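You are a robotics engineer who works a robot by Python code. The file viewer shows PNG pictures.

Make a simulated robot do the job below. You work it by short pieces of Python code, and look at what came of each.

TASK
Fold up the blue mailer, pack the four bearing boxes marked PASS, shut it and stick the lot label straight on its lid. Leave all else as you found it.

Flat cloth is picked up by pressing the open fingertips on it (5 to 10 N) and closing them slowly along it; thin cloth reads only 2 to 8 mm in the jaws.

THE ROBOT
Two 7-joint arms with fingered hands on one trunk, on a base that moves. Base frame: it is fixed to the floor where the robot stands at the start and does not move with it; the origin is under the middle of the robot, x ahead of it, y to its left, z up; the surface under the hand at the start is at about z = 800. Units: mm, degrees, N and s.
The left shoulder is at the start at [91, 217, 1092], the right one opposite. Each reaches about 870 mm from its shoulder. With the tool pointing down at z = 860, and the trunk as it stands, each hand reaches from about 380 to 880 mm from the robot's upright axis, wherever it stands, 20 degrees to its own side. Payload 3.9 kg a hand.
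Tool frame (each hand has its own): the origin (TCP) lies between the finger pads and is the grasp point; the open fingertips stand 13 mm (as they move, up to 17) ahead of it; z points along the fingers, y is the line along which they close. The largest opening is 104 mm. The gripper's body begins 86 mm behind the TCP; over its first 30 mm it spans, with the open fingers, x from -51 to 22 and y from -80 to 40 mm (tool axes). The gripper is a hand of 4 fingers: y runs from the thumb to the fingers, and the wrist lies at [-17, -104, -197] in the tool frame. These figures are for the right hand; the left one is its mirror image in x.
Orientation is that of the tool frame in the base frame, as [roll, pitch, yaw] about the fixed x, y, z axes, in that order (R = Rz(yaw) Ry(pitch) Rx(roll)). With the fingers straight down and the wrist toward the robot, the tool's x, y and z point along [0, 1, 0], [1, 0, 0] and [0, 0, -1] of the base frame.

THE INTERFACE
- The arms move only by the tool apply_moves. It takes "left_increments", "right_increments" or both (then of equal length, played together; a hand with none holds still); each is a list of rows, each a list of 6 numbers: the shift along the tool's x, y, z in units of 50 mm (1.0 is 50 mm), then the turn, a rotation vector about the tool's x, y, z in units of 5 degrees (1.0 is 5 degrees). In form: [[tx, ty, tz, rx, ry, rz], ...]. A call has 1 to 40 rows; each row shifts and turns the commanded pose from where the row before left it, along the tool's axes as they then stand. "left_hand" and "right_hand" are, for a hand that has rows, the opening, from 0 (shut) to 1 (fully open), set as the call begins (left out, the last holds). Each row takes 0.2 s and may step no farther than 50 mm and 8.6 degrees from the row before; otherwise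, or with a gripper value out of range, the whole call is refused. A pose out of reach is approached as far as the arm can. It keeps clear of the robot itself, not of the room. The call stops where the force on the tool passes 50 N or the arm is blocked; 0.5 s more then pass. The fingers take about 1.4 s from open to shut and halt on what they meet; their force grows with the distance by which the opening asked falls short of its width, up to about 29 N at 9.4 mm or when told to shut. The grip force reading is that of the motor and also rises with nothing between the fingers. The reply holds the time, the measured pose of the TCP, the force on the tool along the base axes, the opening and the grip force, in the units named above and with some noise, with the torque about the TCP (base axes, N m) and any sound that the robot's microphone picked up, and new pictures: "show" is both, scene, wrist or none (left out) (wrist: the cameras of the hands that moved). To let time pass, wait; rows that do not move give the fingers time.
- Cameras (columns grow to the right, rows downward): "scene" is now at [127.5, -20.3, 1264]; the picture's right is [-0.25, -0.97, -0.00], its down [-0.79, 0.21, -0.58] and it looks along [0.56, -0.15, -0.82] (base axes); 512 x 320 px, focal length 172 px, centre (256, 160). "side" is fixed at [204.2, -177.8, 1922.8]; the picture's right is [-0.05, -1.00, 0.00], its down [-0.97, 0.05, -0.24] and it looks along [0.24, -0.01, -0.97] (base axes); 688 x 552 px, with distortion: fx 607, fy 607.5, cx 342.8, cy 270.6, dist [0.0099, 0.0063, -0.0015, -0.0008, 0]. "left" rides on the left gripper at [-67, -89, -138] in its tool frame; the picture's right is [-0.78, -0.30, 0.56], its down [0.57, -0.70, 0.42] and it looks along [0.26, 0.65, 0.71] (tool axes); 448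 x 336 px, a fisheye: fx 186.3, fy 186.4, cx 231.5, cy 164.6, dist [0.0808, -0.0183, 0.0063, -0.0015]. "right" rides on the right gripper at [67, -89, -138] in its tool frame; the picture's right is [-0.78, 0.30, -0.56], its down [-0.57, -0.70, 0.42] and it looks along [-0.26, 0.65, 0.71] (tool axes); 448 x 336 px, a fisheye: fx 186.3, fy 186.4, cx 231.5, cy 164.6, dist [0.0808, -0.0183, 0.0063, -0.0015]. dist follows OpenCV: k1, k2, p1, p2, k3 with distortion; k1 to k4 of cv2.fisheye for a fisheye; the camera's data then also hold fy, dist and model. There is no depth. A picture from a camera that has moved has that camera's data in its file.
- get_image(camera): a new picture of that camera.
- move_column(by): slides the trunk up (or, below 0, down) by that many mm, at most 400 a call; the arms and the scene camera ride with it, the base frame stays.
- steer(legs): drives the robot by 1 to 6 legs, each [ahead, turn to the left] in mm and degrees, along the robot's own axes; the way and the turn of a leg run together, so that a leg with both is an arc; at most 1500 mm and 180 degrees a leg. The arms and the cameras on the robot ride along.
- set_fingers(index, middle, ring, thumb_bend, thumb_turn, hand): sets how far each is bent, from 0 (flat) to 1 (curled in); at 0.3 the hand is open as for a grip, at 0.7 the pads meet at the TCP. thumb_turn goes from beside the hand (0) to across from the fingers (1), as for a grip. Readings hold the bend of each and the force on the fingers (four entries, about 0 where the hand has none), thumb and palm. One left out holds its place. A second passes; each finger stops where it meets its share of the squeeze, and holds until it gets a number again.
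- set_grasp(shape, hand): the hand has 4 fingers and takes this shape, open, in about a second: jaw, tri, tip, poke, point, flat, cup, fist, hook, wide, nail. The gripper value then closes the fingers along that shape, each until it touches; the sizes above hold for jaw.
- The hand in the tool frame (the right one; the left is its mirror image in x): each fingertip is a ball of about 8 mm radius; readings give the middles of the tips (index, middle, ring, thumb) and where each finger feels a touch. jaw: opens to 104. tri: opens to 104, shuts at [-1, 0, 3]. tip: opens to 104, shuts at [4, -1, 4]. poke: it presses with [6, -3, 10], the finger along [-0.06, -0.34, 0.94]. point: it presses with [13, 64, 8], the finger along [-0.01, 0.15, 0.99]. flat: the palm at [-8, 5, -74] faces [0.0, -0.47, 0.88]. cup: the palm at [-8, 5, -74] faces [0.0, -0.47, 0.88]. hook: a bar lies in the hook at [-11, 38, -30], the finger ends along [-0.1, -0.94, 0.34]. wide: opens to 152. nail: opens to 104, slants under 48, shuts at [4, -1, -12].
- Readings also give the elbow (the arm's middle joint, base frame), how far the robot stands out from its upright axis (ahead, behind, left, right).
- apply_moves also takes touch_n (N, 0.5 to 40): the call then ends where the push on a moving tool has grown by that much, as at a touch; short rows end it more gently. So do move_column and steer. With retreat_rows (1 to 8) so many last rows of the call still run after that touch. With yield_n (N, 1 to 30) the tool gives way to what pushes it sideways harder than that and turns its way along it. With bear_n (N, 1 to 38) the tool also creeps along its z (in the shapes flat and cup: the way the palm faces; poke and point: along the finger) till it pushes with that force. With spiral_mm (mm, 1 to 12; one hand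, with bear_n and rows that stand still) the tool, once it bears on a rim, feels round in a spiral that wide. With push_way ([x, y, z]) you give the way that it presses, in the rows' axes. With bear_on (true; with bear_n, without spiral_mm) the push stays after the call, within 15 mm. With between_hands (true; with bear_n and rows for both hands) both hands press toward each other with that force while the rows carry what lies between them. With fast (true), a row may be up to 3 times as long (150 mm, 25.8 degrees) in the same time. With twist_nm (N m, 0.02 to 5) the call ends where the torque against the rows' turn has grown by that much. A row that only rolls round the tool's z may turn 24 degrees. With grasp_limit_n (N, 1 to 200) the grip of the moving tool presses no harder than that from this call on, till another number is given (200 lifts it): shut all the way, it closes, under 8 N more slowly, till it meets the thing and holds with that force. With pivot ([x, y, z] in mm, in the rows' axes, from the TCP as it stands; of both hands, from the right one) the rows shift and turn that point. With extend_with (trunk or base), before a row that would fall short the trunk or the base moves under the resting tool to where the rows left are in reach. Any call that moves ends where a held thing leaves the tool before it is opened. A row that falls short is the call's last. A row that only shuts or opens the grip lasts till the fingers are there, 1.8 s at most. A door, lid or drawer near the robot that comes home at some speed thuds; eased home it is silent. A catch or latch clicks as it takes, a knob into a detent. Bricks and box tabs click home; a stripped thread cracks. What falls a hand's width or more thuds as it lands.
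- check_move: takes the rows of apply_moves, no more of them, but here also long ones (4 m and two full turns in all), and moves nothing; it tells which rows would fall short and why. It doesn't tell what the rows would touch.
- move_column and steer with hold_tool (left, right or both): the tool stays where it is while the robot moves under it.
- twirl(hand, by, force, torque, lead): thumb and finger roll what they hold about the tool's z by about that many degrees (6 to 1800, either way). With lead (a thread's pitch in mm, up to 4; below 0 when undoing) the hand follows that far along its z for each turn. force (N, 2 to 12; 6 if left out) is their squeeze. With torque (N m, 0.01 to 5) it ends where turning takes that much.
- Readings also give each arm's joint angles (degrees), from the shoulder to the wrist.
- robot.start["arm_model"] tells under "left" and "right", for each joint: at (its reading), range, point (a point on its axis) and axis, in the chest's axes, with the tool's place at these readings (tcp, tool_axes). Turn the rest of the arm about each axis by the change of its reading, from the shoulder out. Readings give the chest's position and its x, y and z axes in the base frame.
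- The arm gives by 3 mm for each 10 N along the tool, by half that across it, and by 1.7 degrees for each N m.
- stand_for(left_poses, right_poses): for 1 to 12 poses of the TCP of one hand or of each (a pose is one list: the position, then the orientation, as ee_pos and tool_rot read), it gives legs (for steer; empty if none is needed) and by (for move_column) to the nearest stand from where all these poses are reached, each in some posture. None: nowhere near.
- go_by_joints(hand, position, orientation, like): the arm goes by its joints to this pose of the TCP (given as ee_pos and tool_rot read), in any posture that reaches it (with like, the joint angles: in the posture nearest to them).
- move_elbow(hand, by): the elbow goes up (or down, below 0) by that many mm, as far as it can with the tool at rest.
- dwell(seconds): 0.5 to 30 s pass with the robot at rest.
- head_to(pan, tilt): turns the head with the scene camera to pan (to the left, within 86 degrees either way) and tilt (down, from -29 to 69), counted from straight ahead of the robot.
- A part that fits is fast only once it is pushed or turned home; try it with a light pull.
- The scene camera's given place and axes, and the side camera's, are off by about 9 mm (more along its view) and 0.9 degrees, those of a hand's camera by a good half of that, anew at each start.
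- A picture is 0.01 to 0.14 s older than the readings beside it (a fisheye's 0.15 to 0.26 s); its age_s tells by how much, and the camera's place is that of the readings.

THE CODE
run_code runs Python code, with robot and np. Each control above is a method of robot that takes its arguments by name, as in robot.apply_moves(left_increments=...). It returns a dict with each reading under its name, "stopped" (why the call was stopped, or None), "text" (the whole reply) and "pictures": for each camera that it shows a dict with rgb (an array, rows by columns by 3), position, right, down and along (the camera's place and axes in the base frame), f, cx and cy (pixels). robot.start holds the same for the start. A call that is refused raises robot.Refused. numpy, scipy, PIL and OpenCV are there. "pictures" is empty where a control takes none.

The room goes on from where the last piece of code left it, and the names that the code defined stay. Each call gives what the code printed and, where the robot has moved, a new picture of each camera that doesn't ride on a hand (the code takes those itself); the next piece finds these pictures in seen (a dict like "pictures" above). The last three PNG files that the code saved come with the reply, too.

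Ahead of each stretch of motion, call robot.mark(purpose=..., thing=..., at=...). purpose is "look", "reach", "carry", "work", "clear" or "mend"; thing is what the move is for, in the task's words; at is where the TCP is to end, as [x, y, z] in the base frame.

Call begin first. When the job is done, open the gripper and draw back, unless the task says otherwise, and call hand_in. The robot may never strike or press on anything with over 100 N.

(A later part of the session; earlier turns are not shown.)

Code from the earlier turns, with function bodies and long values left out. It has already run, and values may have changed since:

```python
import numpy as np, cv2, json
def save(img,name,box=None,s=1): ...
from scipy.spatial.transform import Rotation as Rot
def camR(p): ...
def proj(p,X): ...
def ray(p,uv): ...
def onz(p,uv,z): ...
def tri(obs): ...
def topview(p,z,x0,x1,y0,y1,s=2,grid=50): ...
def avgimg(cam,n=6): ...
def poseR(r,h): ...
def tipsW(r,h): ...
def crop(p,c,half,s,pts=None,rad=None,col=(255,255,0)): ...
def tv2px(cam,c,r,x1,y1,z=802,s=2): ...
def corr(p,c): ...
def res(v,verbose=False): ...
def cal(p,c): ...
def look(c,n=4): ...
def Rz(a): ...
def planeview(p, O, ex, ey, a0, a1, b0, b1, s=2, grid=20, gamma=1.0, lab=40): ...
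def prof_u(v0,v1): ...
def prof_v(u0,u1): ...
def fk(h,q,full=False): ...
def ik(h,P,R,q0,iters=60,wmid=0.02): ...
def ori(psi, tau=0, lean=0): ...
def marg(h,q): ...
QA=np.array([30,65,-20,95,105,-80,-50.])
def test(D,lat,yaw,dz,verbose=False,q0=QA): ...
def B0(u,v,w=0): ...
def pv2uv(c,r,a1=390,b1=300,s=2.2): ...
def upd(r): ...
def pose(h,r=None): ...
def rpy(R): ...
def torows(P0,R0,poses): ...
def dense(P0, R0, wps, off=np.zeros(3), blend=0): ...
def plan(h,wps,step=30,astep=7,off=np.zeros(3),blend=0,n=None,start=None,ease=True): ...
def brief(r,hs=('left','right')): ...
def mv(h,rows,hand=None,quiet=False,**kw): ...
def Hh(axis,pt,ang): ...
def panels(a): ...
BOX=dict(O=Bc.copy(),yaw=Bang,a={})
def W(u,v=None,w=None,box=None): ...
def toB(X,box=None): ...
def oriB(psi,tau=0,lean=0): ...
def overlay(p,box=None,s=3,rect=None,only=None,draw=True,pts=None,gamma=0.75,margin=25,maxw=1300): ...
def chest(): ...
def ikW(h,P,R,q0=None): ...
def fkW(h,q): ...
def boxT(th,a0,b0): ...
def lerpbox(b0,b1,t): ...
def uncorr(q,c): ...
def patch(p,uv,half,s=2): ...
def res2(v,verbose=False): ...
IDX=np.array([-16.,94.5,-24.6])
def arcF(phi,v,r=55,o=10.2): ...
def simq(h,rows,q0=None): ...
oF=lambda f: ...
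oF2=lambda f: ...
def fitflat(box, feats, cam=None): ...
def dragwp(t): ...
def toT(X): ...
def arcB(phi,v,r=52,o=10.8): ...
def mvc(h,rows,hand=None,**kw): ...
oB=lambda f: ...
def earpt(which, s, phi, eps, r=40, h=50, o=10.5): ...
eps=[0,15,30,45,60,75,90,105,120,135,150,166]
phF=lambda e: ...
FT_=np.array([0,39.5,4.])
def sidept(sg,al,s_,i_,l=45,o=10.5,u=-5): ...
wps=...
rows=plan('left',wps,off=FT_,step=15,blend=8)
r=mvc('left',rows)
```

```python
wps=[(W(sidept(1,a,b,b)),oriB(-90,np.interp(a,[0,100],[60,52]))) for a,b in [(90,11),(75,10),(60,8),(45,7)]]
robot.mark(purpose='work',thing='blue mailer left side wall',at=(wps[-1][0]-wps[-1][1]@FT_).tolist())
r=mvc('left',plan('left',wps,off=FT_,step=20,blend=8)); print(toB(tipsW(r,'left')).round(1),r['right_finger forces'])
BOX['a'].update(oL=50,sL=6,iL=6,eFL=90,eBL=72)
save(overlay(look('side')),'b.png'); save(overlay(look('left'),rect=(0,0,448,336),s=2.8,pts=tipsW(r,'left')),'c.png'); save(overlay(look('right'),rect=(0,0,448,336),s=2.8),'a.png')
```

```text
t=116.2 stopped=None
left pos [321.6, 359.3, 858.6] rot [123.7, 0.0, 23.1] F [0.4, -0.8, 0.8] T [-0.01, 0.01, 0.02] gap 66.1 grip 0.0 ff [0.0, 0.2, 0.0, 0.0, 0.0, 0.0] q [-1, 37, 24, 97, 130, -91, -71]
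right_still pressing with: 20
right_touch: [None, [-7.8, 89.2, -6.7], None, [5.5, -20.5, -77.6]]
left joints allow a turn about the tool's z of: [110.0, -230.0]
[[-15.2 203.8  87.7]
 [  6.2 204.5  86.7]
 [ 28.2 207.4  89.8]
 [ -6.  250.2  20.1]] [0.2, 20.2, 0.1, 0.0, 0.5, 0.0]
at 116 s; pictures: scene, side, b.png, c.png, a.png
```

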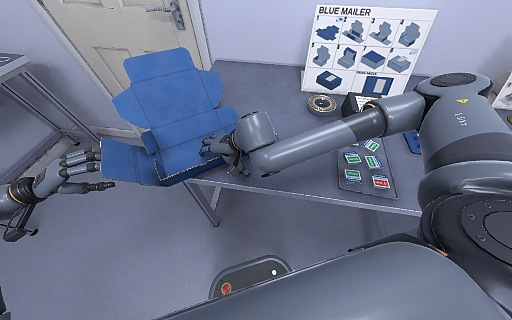

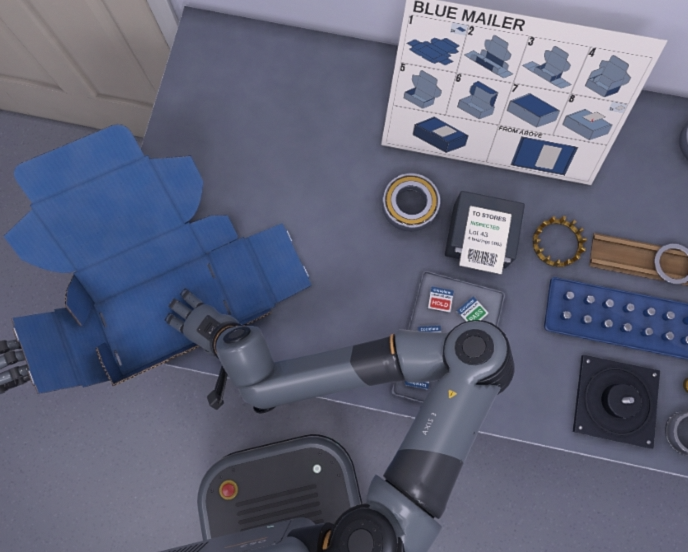

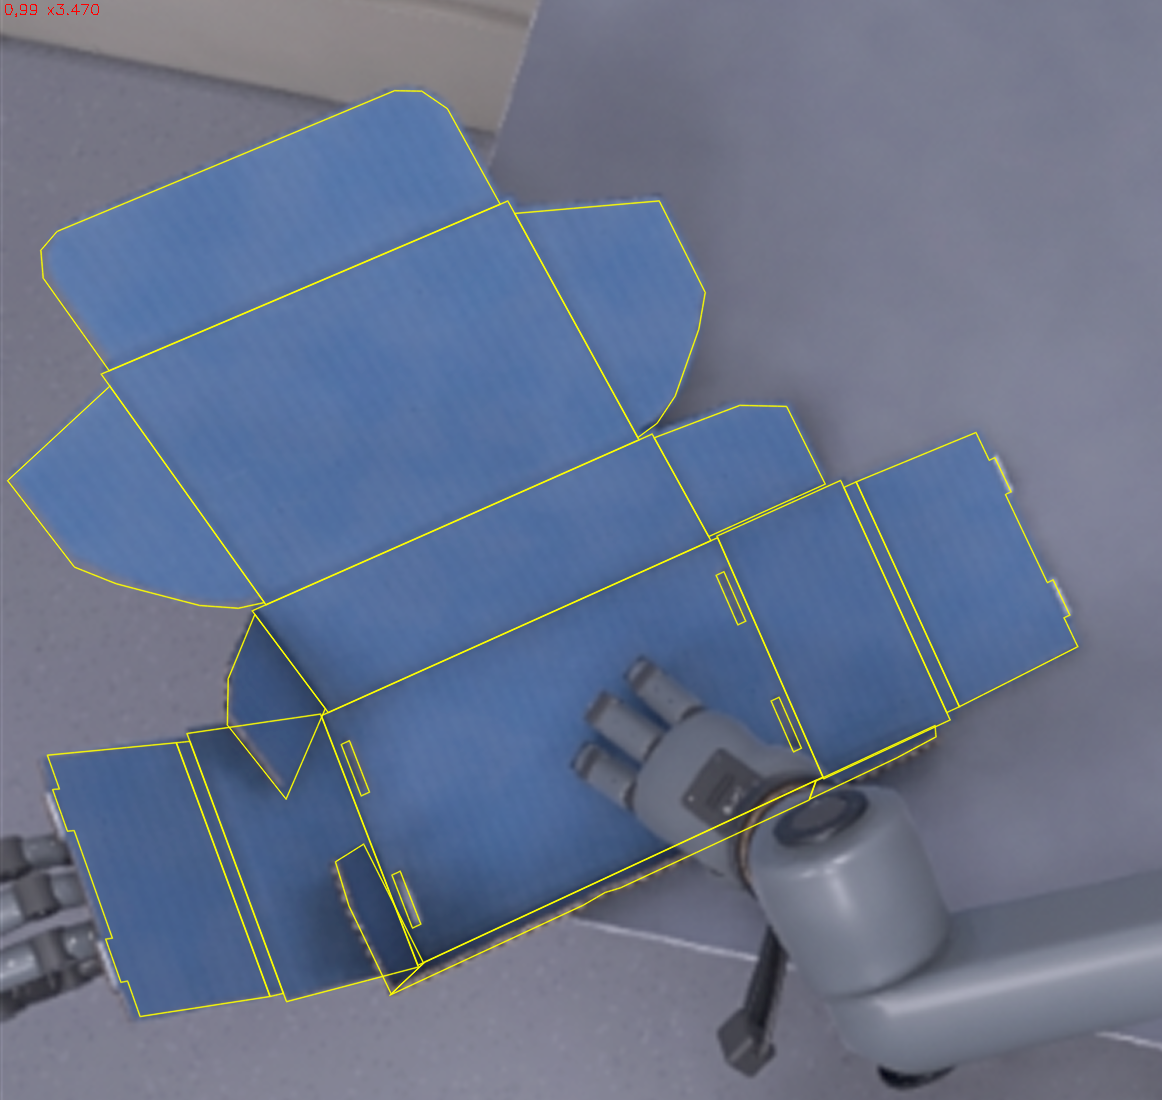

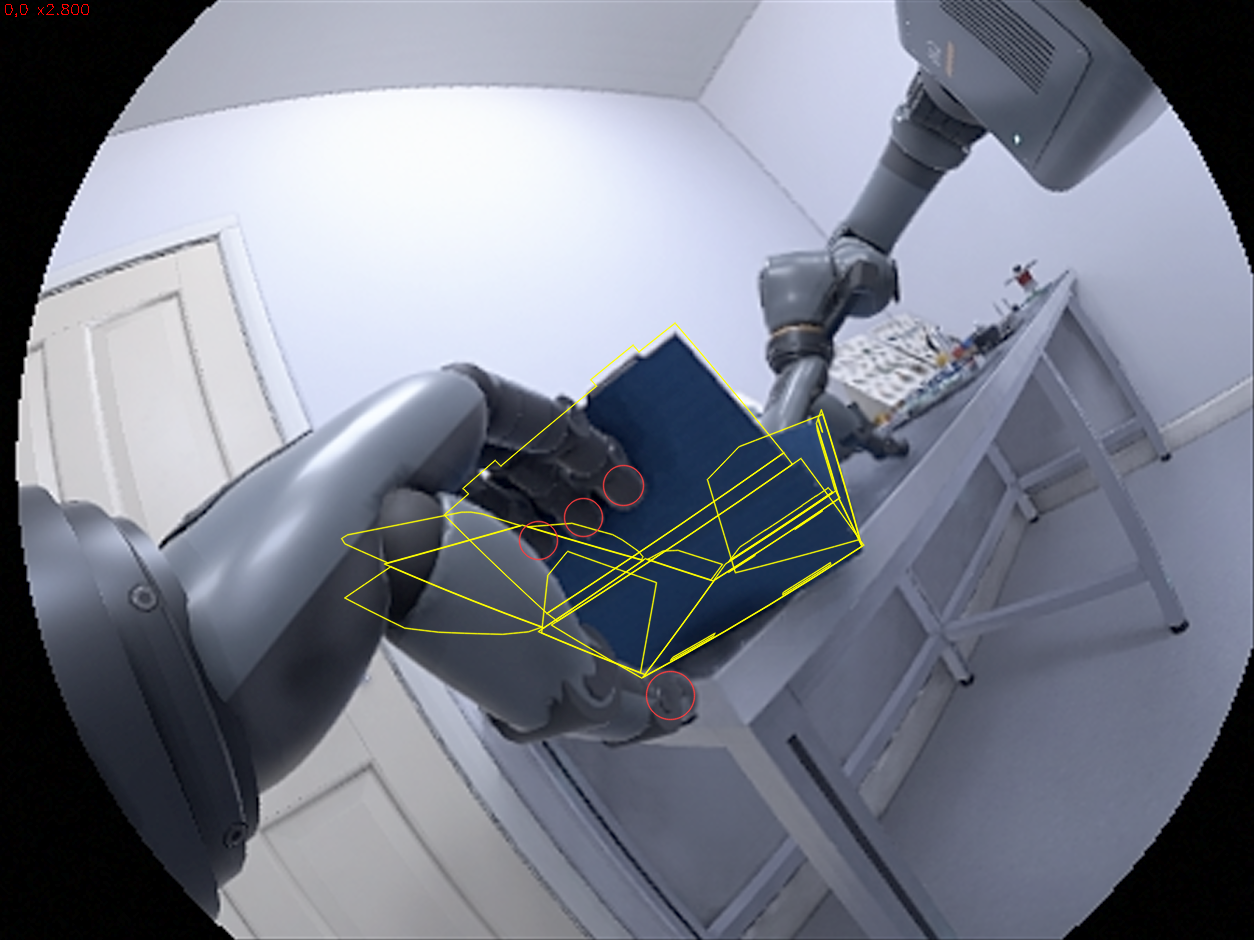

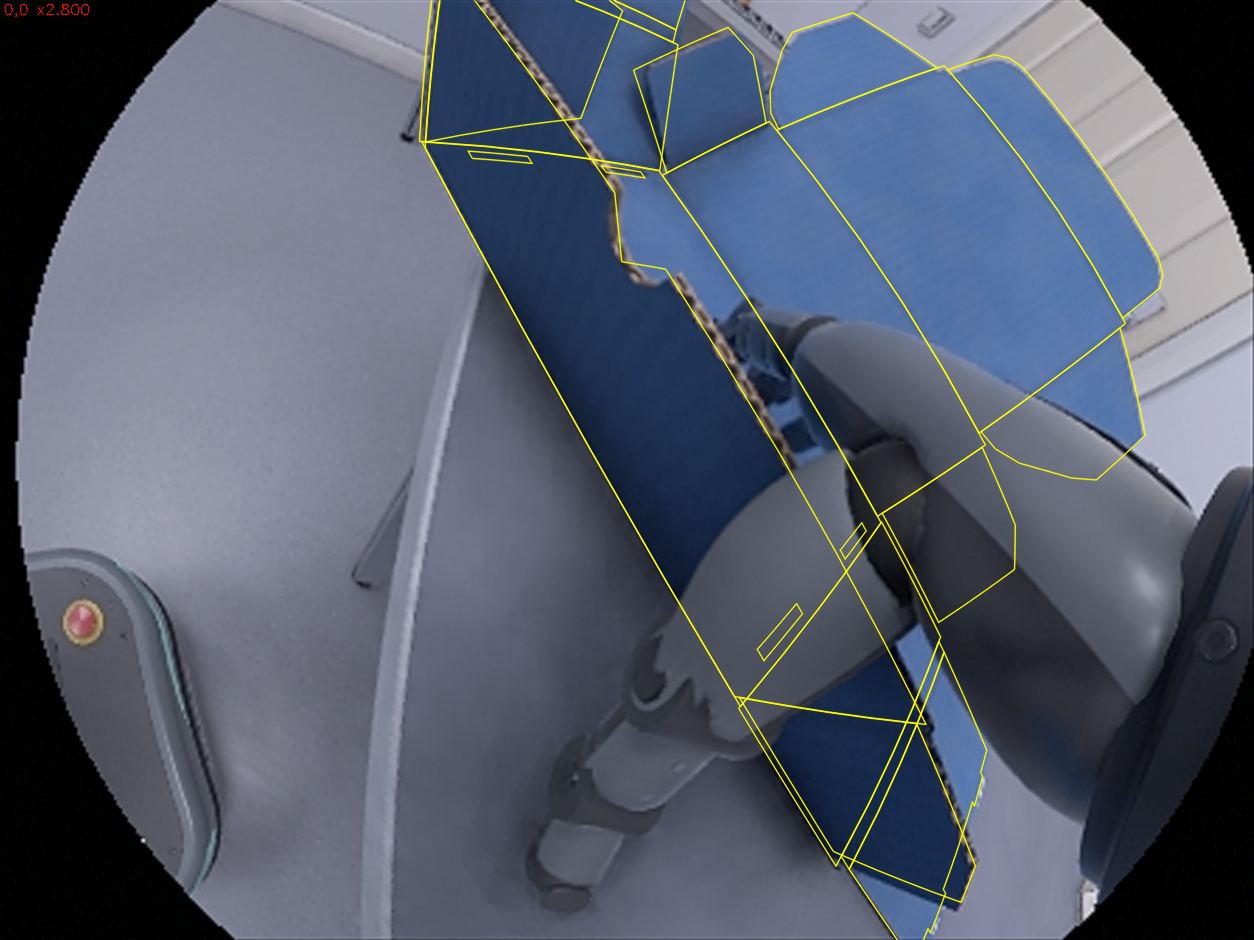

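```python
def wallpinch(phi,lam=50,r=55,v=-148,back=0):
    f,l=np.radians(phi),np.radians(lam)
    d=np.array([np.cos(f),0,np.sin(f)]); n=np.array([np.sin(f),0,-np.cos(f)]); vv=np.array([0,1.,0])
    R=np.c_[np.cos(l)*d+np.sin(l)*vv,n,np.cos(l)*vv-np.sin(l)*d]
    P=np.array([74,v,-1.2])+r*d-back*R[:,2]
    return W(P),Rz(BOX['yaw'])@R
P,R=pose('right'); print(toB(P))
for lam in (45,50):
    pre=wallpinch(50,lam,back=70)
    wps=[(P+[0,0,40],R),(W(-50,-130,125),oriB(30,-5)),(W(60,-205,125),wallpinch(75,lam)[1]),pre,wallpinch(50,lam),wallpinch(70,lam),wallpinch(89,lam)]
    rows=plan('right',wps,step=35,blend=10)
    print(len(rows),robot.check_move(right_increments=rows)['text'][:200]); print(simq('right',rows)); print(toB(pre[0]), ikW('right',*pre,QA)[0].round())
```

```text
[-75.27715597 -65.17593735  -6.3       ]
26 every row is in reach
right fingertips at the last pose, as now bent (base frame): [[617.0, 76.0, 848.0], [625.0, 59.0, 829.0], [632.0, 39.0, 814.0], [469.0, 2.0, 852.0]]
([(9, 0), (7, 0), (7, 0), (9, 0), (11, 0), (15, 0), (18, 0), (22, 0), (26, 0), (30, 0), (34, 0), (38, 0), (42, 0), (47, 0), (43, 0), (38, 0), (32, 0), (30, 0), (34, 0), (40, 0), (45, 0), (51, 0), (51, 0), (46, 0), (42, 0), (40, 0)], array([ 38.,  50., -37., 104.,  75., -47.,  46.]))
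[ 141.16968197 -197.49747468   78.8497098 ] [ 81.  22. -39.  22.  91. -89.  28.]
25 right hand would fall short: row 17 (row 17: the arm is stretched; short by 11.0 mm and 2.0 degrees; another posture of the arm reaches the last pose; with extend_with the robot looks for a place from
([(9, 0), (7, 0), (7, 0), (9, 0), (11, 0), (15, 0), (19, 0), (23, 0), (27, 0), (32, 0), (36, 0), (41, 0), (45, 0), (44, 0), (38, 0), (32, 0), (27, 0), (32, 0), (38, 0), (44, 0), (50, 0), (51, 0), (45, 0), (40, 0), (39, 0)], array([ 43.,  54., -43., 105.,  73., -46.,  50.]))
[ 143.82158989 -192.99513268   82.01013059] [ 79.  25. -43.  32.  92. -90.  32.]
at 116 s; pictures: scene, side
```

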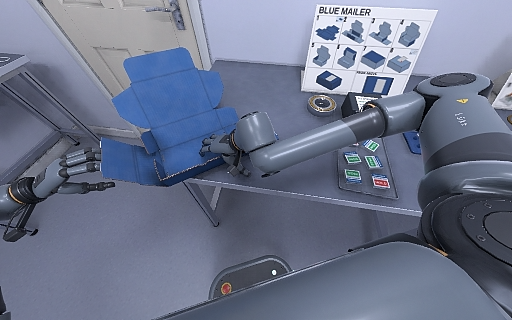

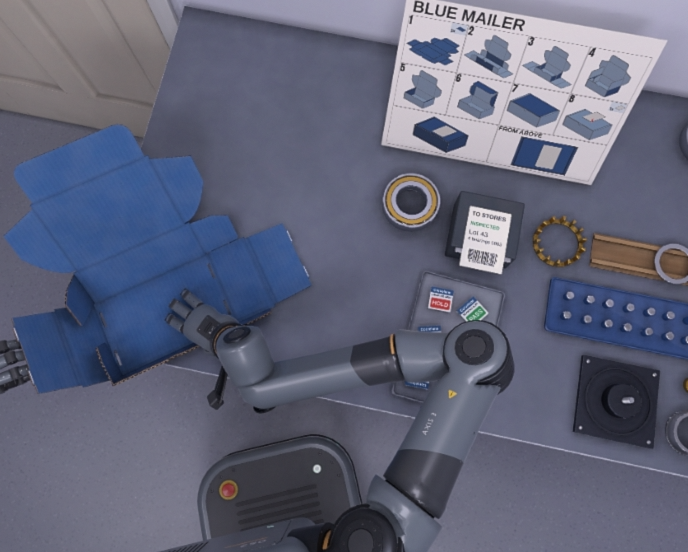

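```python
Rg=wallpinch(57,48)[1]
pre=(wallpinch(50,48,r=63,v=-212)[0],Rg)
wps=[(P+[0,0,48],R),(W(-55,-130,128),oriB(30,-5)),(W(55,-222,120),wallpinch(75,48)[1]),pre]
rows=plan('right',wps,step=33,blend=28)
robot.mark(purpose='reach',thing='blue mailer right back ear',at=wallpinch(50,48)[0].tolist())
# the hand is still wide while it rises past the front wall; it narrows once the tips are above it
r=mvc('right',rows[:5],quiet=True); print(toB(tipsW(r,'right')).round(1))
rows=plan('right',wps[1:],step=33,blend=28)
r=mvc('right',rows,hand=0.19); print(toB(tipsW(r,'right')).round(1),r['right_fingertips'])
save(overlay(look('side')),'b.png'); save(overlay(look('right'),rect=(0,0,448,336),s=2.8,pts=tipsW(r,'right')),'a.png')
```

```text
[[   8.1  -58.5  101.2]
 [  22.8  -80.    99.5]
 [  37.4 -101.9  103.1]
 [-125.5 -154.   124.1]]
t=120.9 stopped=None
right pos [603.9, -4.5, 848.4] rot [-138.6, -33.8, 86.0] F [0.7, 0.7, 0.1] T [-0.04, -0.01, 0.0] gap 27.4 grip 0.0 ff [0.0, 0.0, 0.0, 0.0, 0.0, 0.1] q [76, 45, -71, 58, 118, -69, 34]
right joints allow a turn about the tool's z of: [50.0, -40.0]
[[ 136.2 -205.3   36.1]
 [ 127.9 -220.2   25.2]
 [ 123.  -237.3   16.8]
 [  95.2 -211.5   56.8]] [[8.8, 22.6, 3.9], [-11.5, 21.8, 4.1], [-30.7, 22.4, -0.1], [0.4, -23.0, 3.4]]
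at 121 s; pictures: scene, side, b.png, a.png
```

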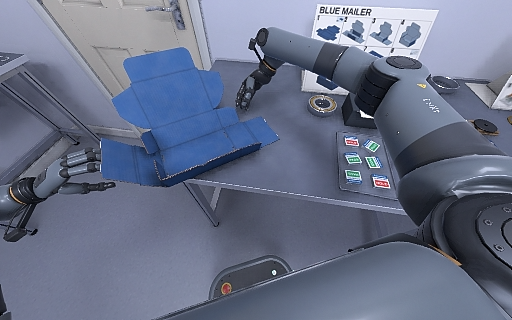

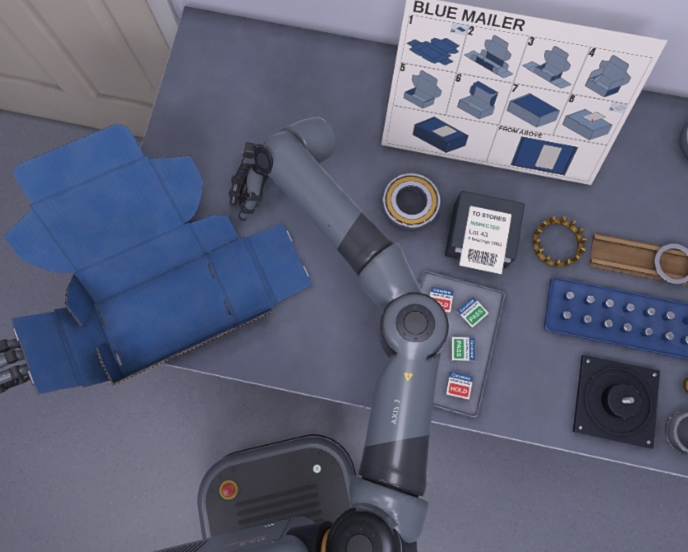

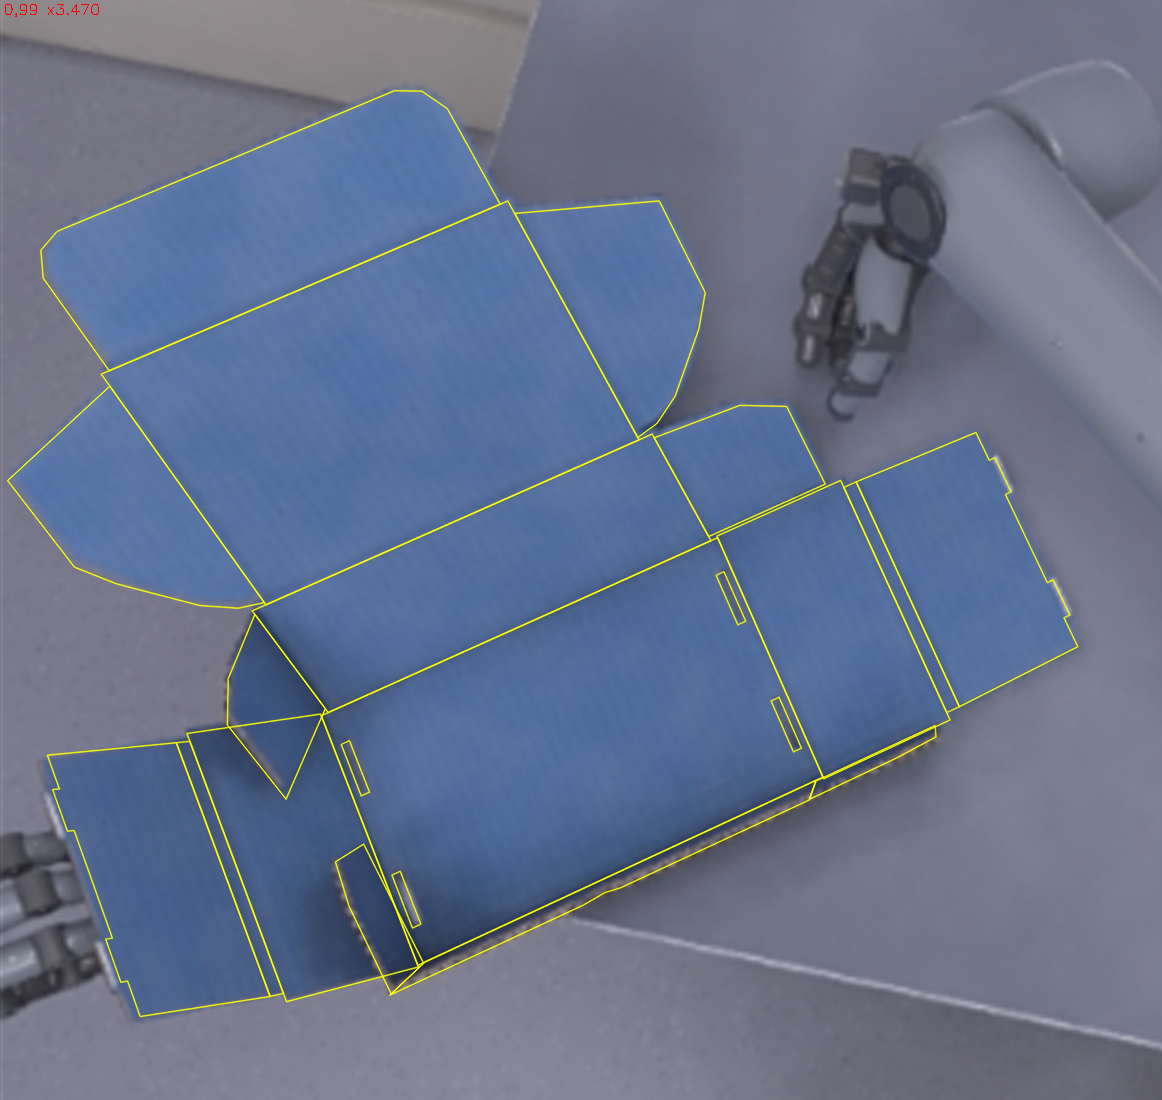

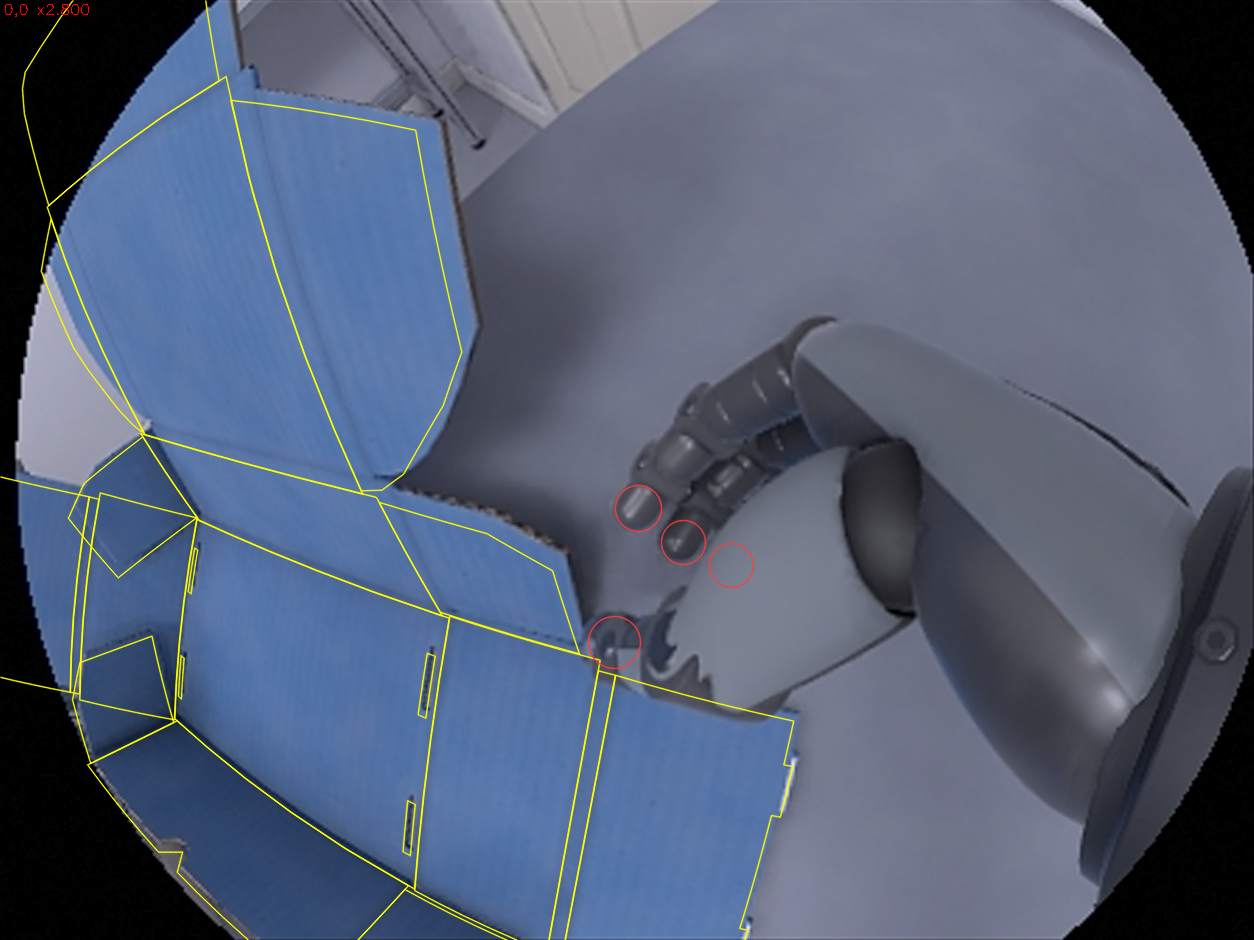

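```python
tg=(wallpinch(50,48,r=57,v=-147)[0],Rg)
r=mvc('right',plan('right',[tg],step=18),quiet=True); print(toB(tipsW(r,'right')).round(1),r['right_finger forces'])
r=mv('right',[[0]*6],hand=0.0,grasp_limit_n=200); print(toB(tipsW(r,'right')).round(1),r['right_fingertips'])
save(overlay(look('side')),'b.png'); save(overlay(look('right'),rect=(0,0,448,336),s=2.8,pts=tipsW(r,'right')),'a.png')
```

```text
[[ 131.9 -136.5   34.3]
 [ 123.8 -151.5   23.1]
 [ 119.1 -168.5   14.6]
 [  90.7 -143.3   54.6]] [0.1, 0.1, 0.0, 0.1, 0.1, 0.0]
t=124.0 stopped=None
right pos [573.4, 57.0, 846.5] rot [-138.9, -34.3, 86.7] F [-1.2, 0.1, 0.0] T [0.0, -0.01, -0.01] gap 0.0 grip 28.8 ff [14.2, 6.6, 2.7, 0.0, 23.7, 0.1] q [78, 44, -74, 68, 117, -62, 42]
left_mean force: [-0.35, 0.29, 0.03]
right_mean force: [0.16, -0.15, -0.08]
right_touch: [[8.5, 3.7, 4.5], [-10.5, 2.7, 3.0], [-29.1, 0.4, 1.1], [-1.0, 0.4, 3.2]]
right joints allow a turn about the tool's z of: [60.0, -60.0]
[[ 119.6 -138.    40.4]
 [ 111.9 -151.1   32. ]
 [ 104.7 -167.6   23.1]
 [ 106.4 -143.7   44.8]] [[6.7, 9.3, 4.1], [-10.5, 7.3, 3.7], [-30.4, 6.0, 1.1], [0.2, -4.2, 2.9]]
at 124 s; pictures: scene, side, b.png, a.png
```

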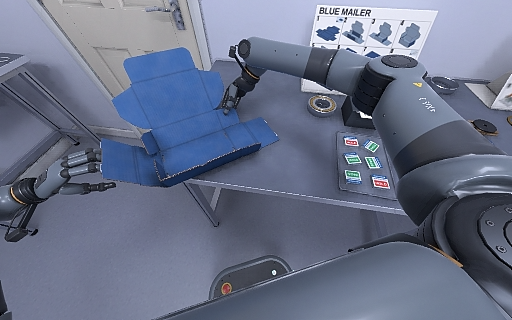

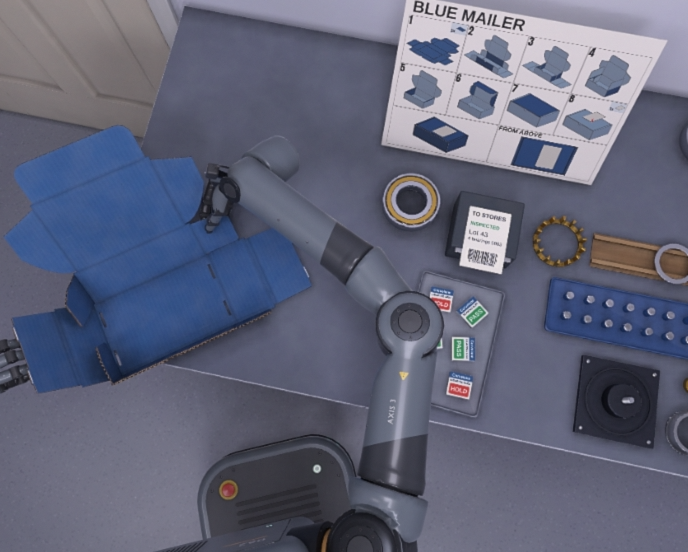

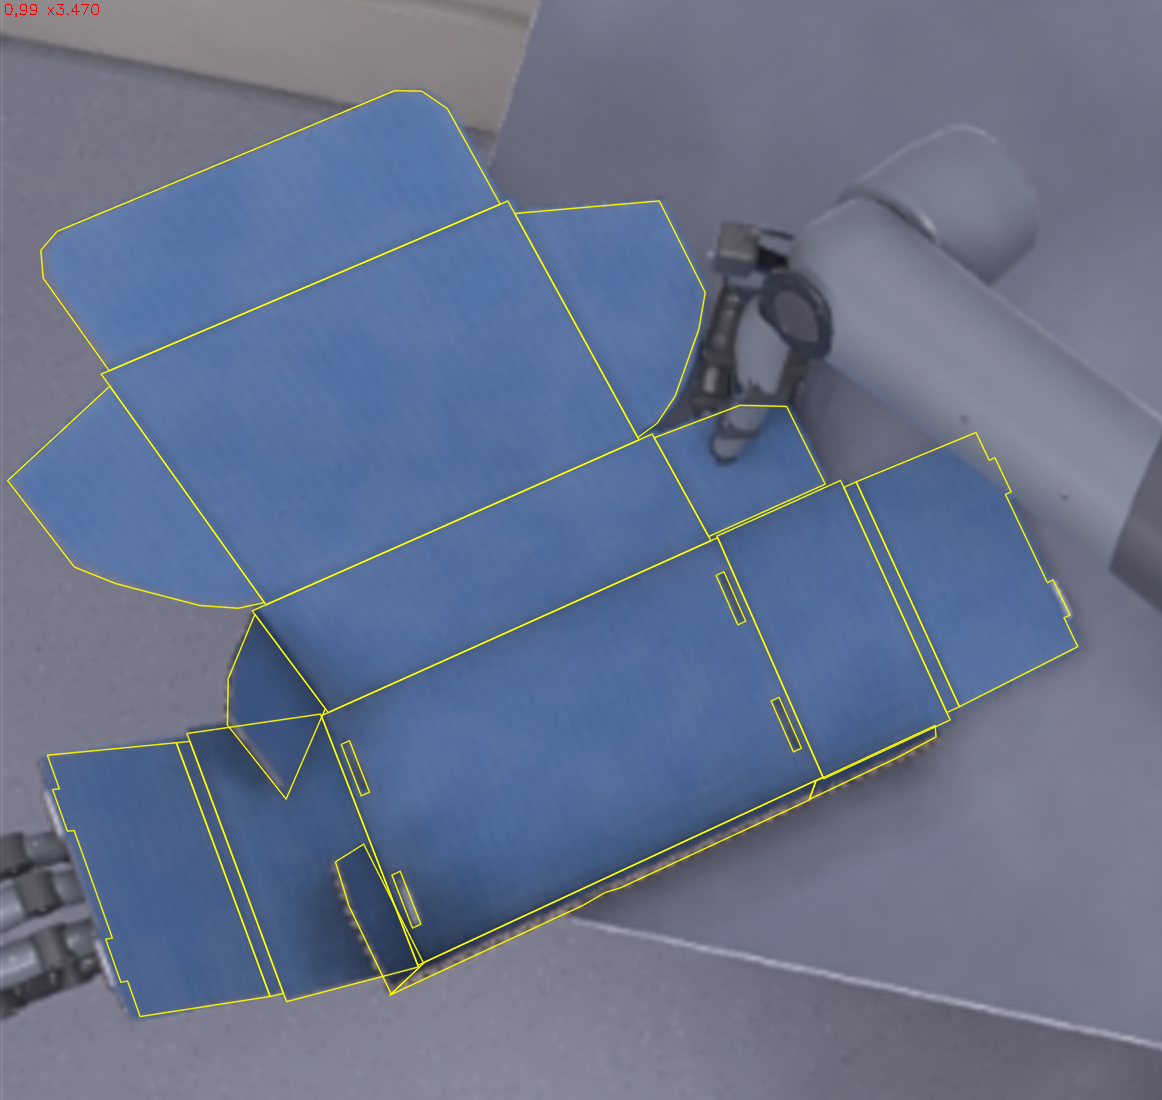

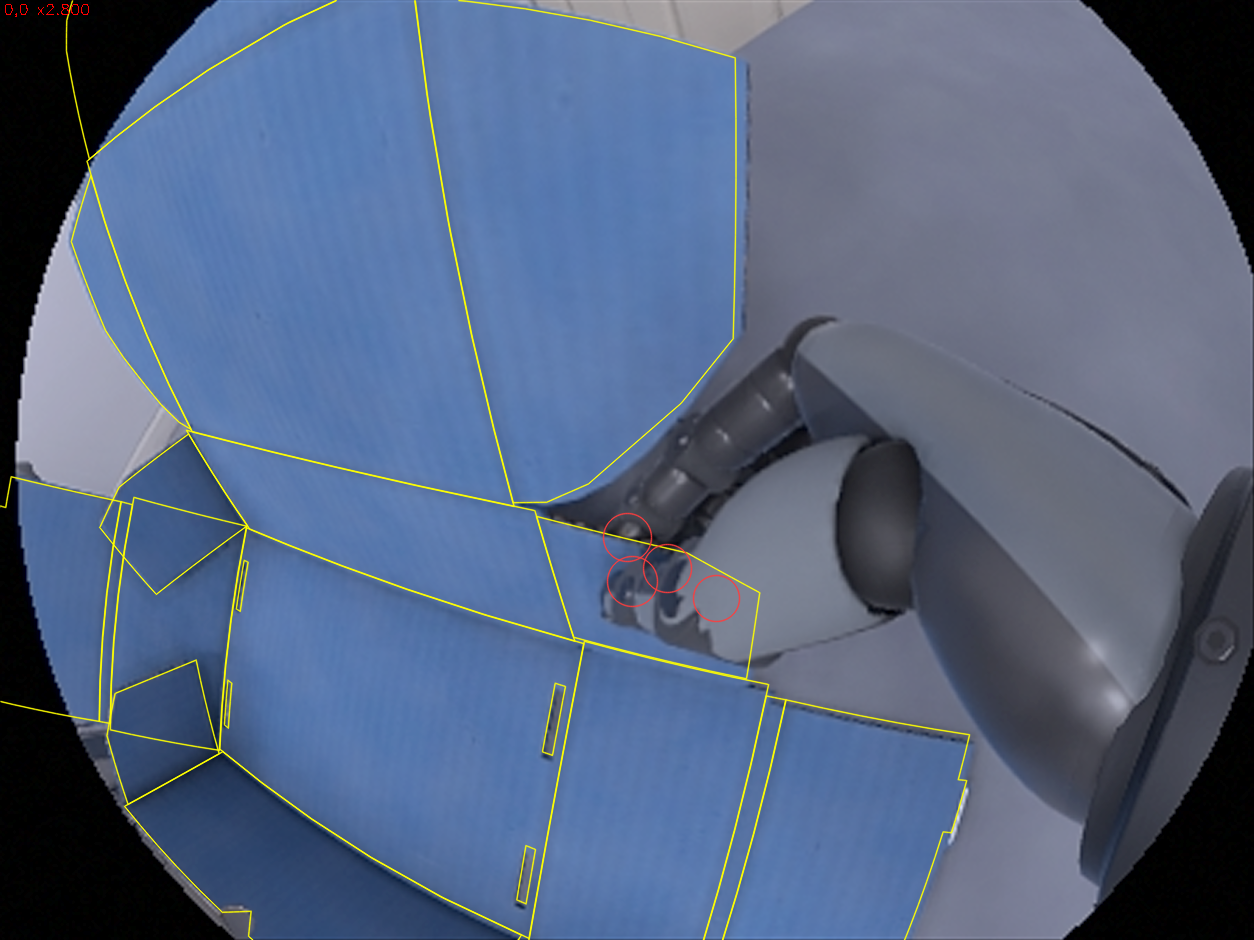

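```python
def rotabout(P,R,pt,axis,ang):
    Q=Rot.from_rotvec(np.radians(ang)*np.asarray(axis,float)).as_matrix(); return pt+Q@(P-pt),Q@R
P,R=pose('right'); vax=Rz(BOX['yaw'])[:,1]
wps=[]
for a in np.linspace(5,39,8):
    p,q=rotabout(P,R,W(74,0,-1.2),-vax,a); wps.append((p-[0,0,0.6*a/39],q))
robot.mark(purpose='work',thing='blue mailer back wall',at=wps[-1][0].tolist())
r=mvc('right',plan('right',wps,step=10,astep=4.5)); print(toB(tipsW(r,'right')).round(1),r['left_finger forces'])
BOX['a'].update(B=89,lid=0,eBL=85)
save(overlay(look('side')),'b.png'); save(overlay(look('right'),rect=(0,0,448,336),s=2.8,pts=tipsW(r,'right')),'a.png'); save(overlay(look('scene')),'c.png')
```

```text
t=126.6 stopped=None
right pos [538.9, 42.0, 857.4] rot [171.7, -41.4, 118.1] F [1.0, -1.5, 2.1] T [0.03, 0.02, -0.04] gap 0.0 grip 29.2 ff [19.2, 7.9, 3.4, 0.0, 29.2, 0.0] q [66, 70, -79, 110, 71, -15, 65]
right_touch: [[7.3, 5.5, 4.7], [-9.7, 0.8, 2.3], [-28.0, -2.4, 1.0], [-1.1, -0.1, 3.3]]
right joints allow a turn about the tool's z of: [170.0, 0.0]
[[  82.6 -138.3   58.8]
 [  80.7 -152.2   45.8]
 [  79.  -169.5   36.3]
 [  69.5 -144.3   52.6]] [0.0, 0.1, 0.1, 0.0, 0.0, 0.0]
at 127 s; pictures: scene, side, b.png, a.png, c.png
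```

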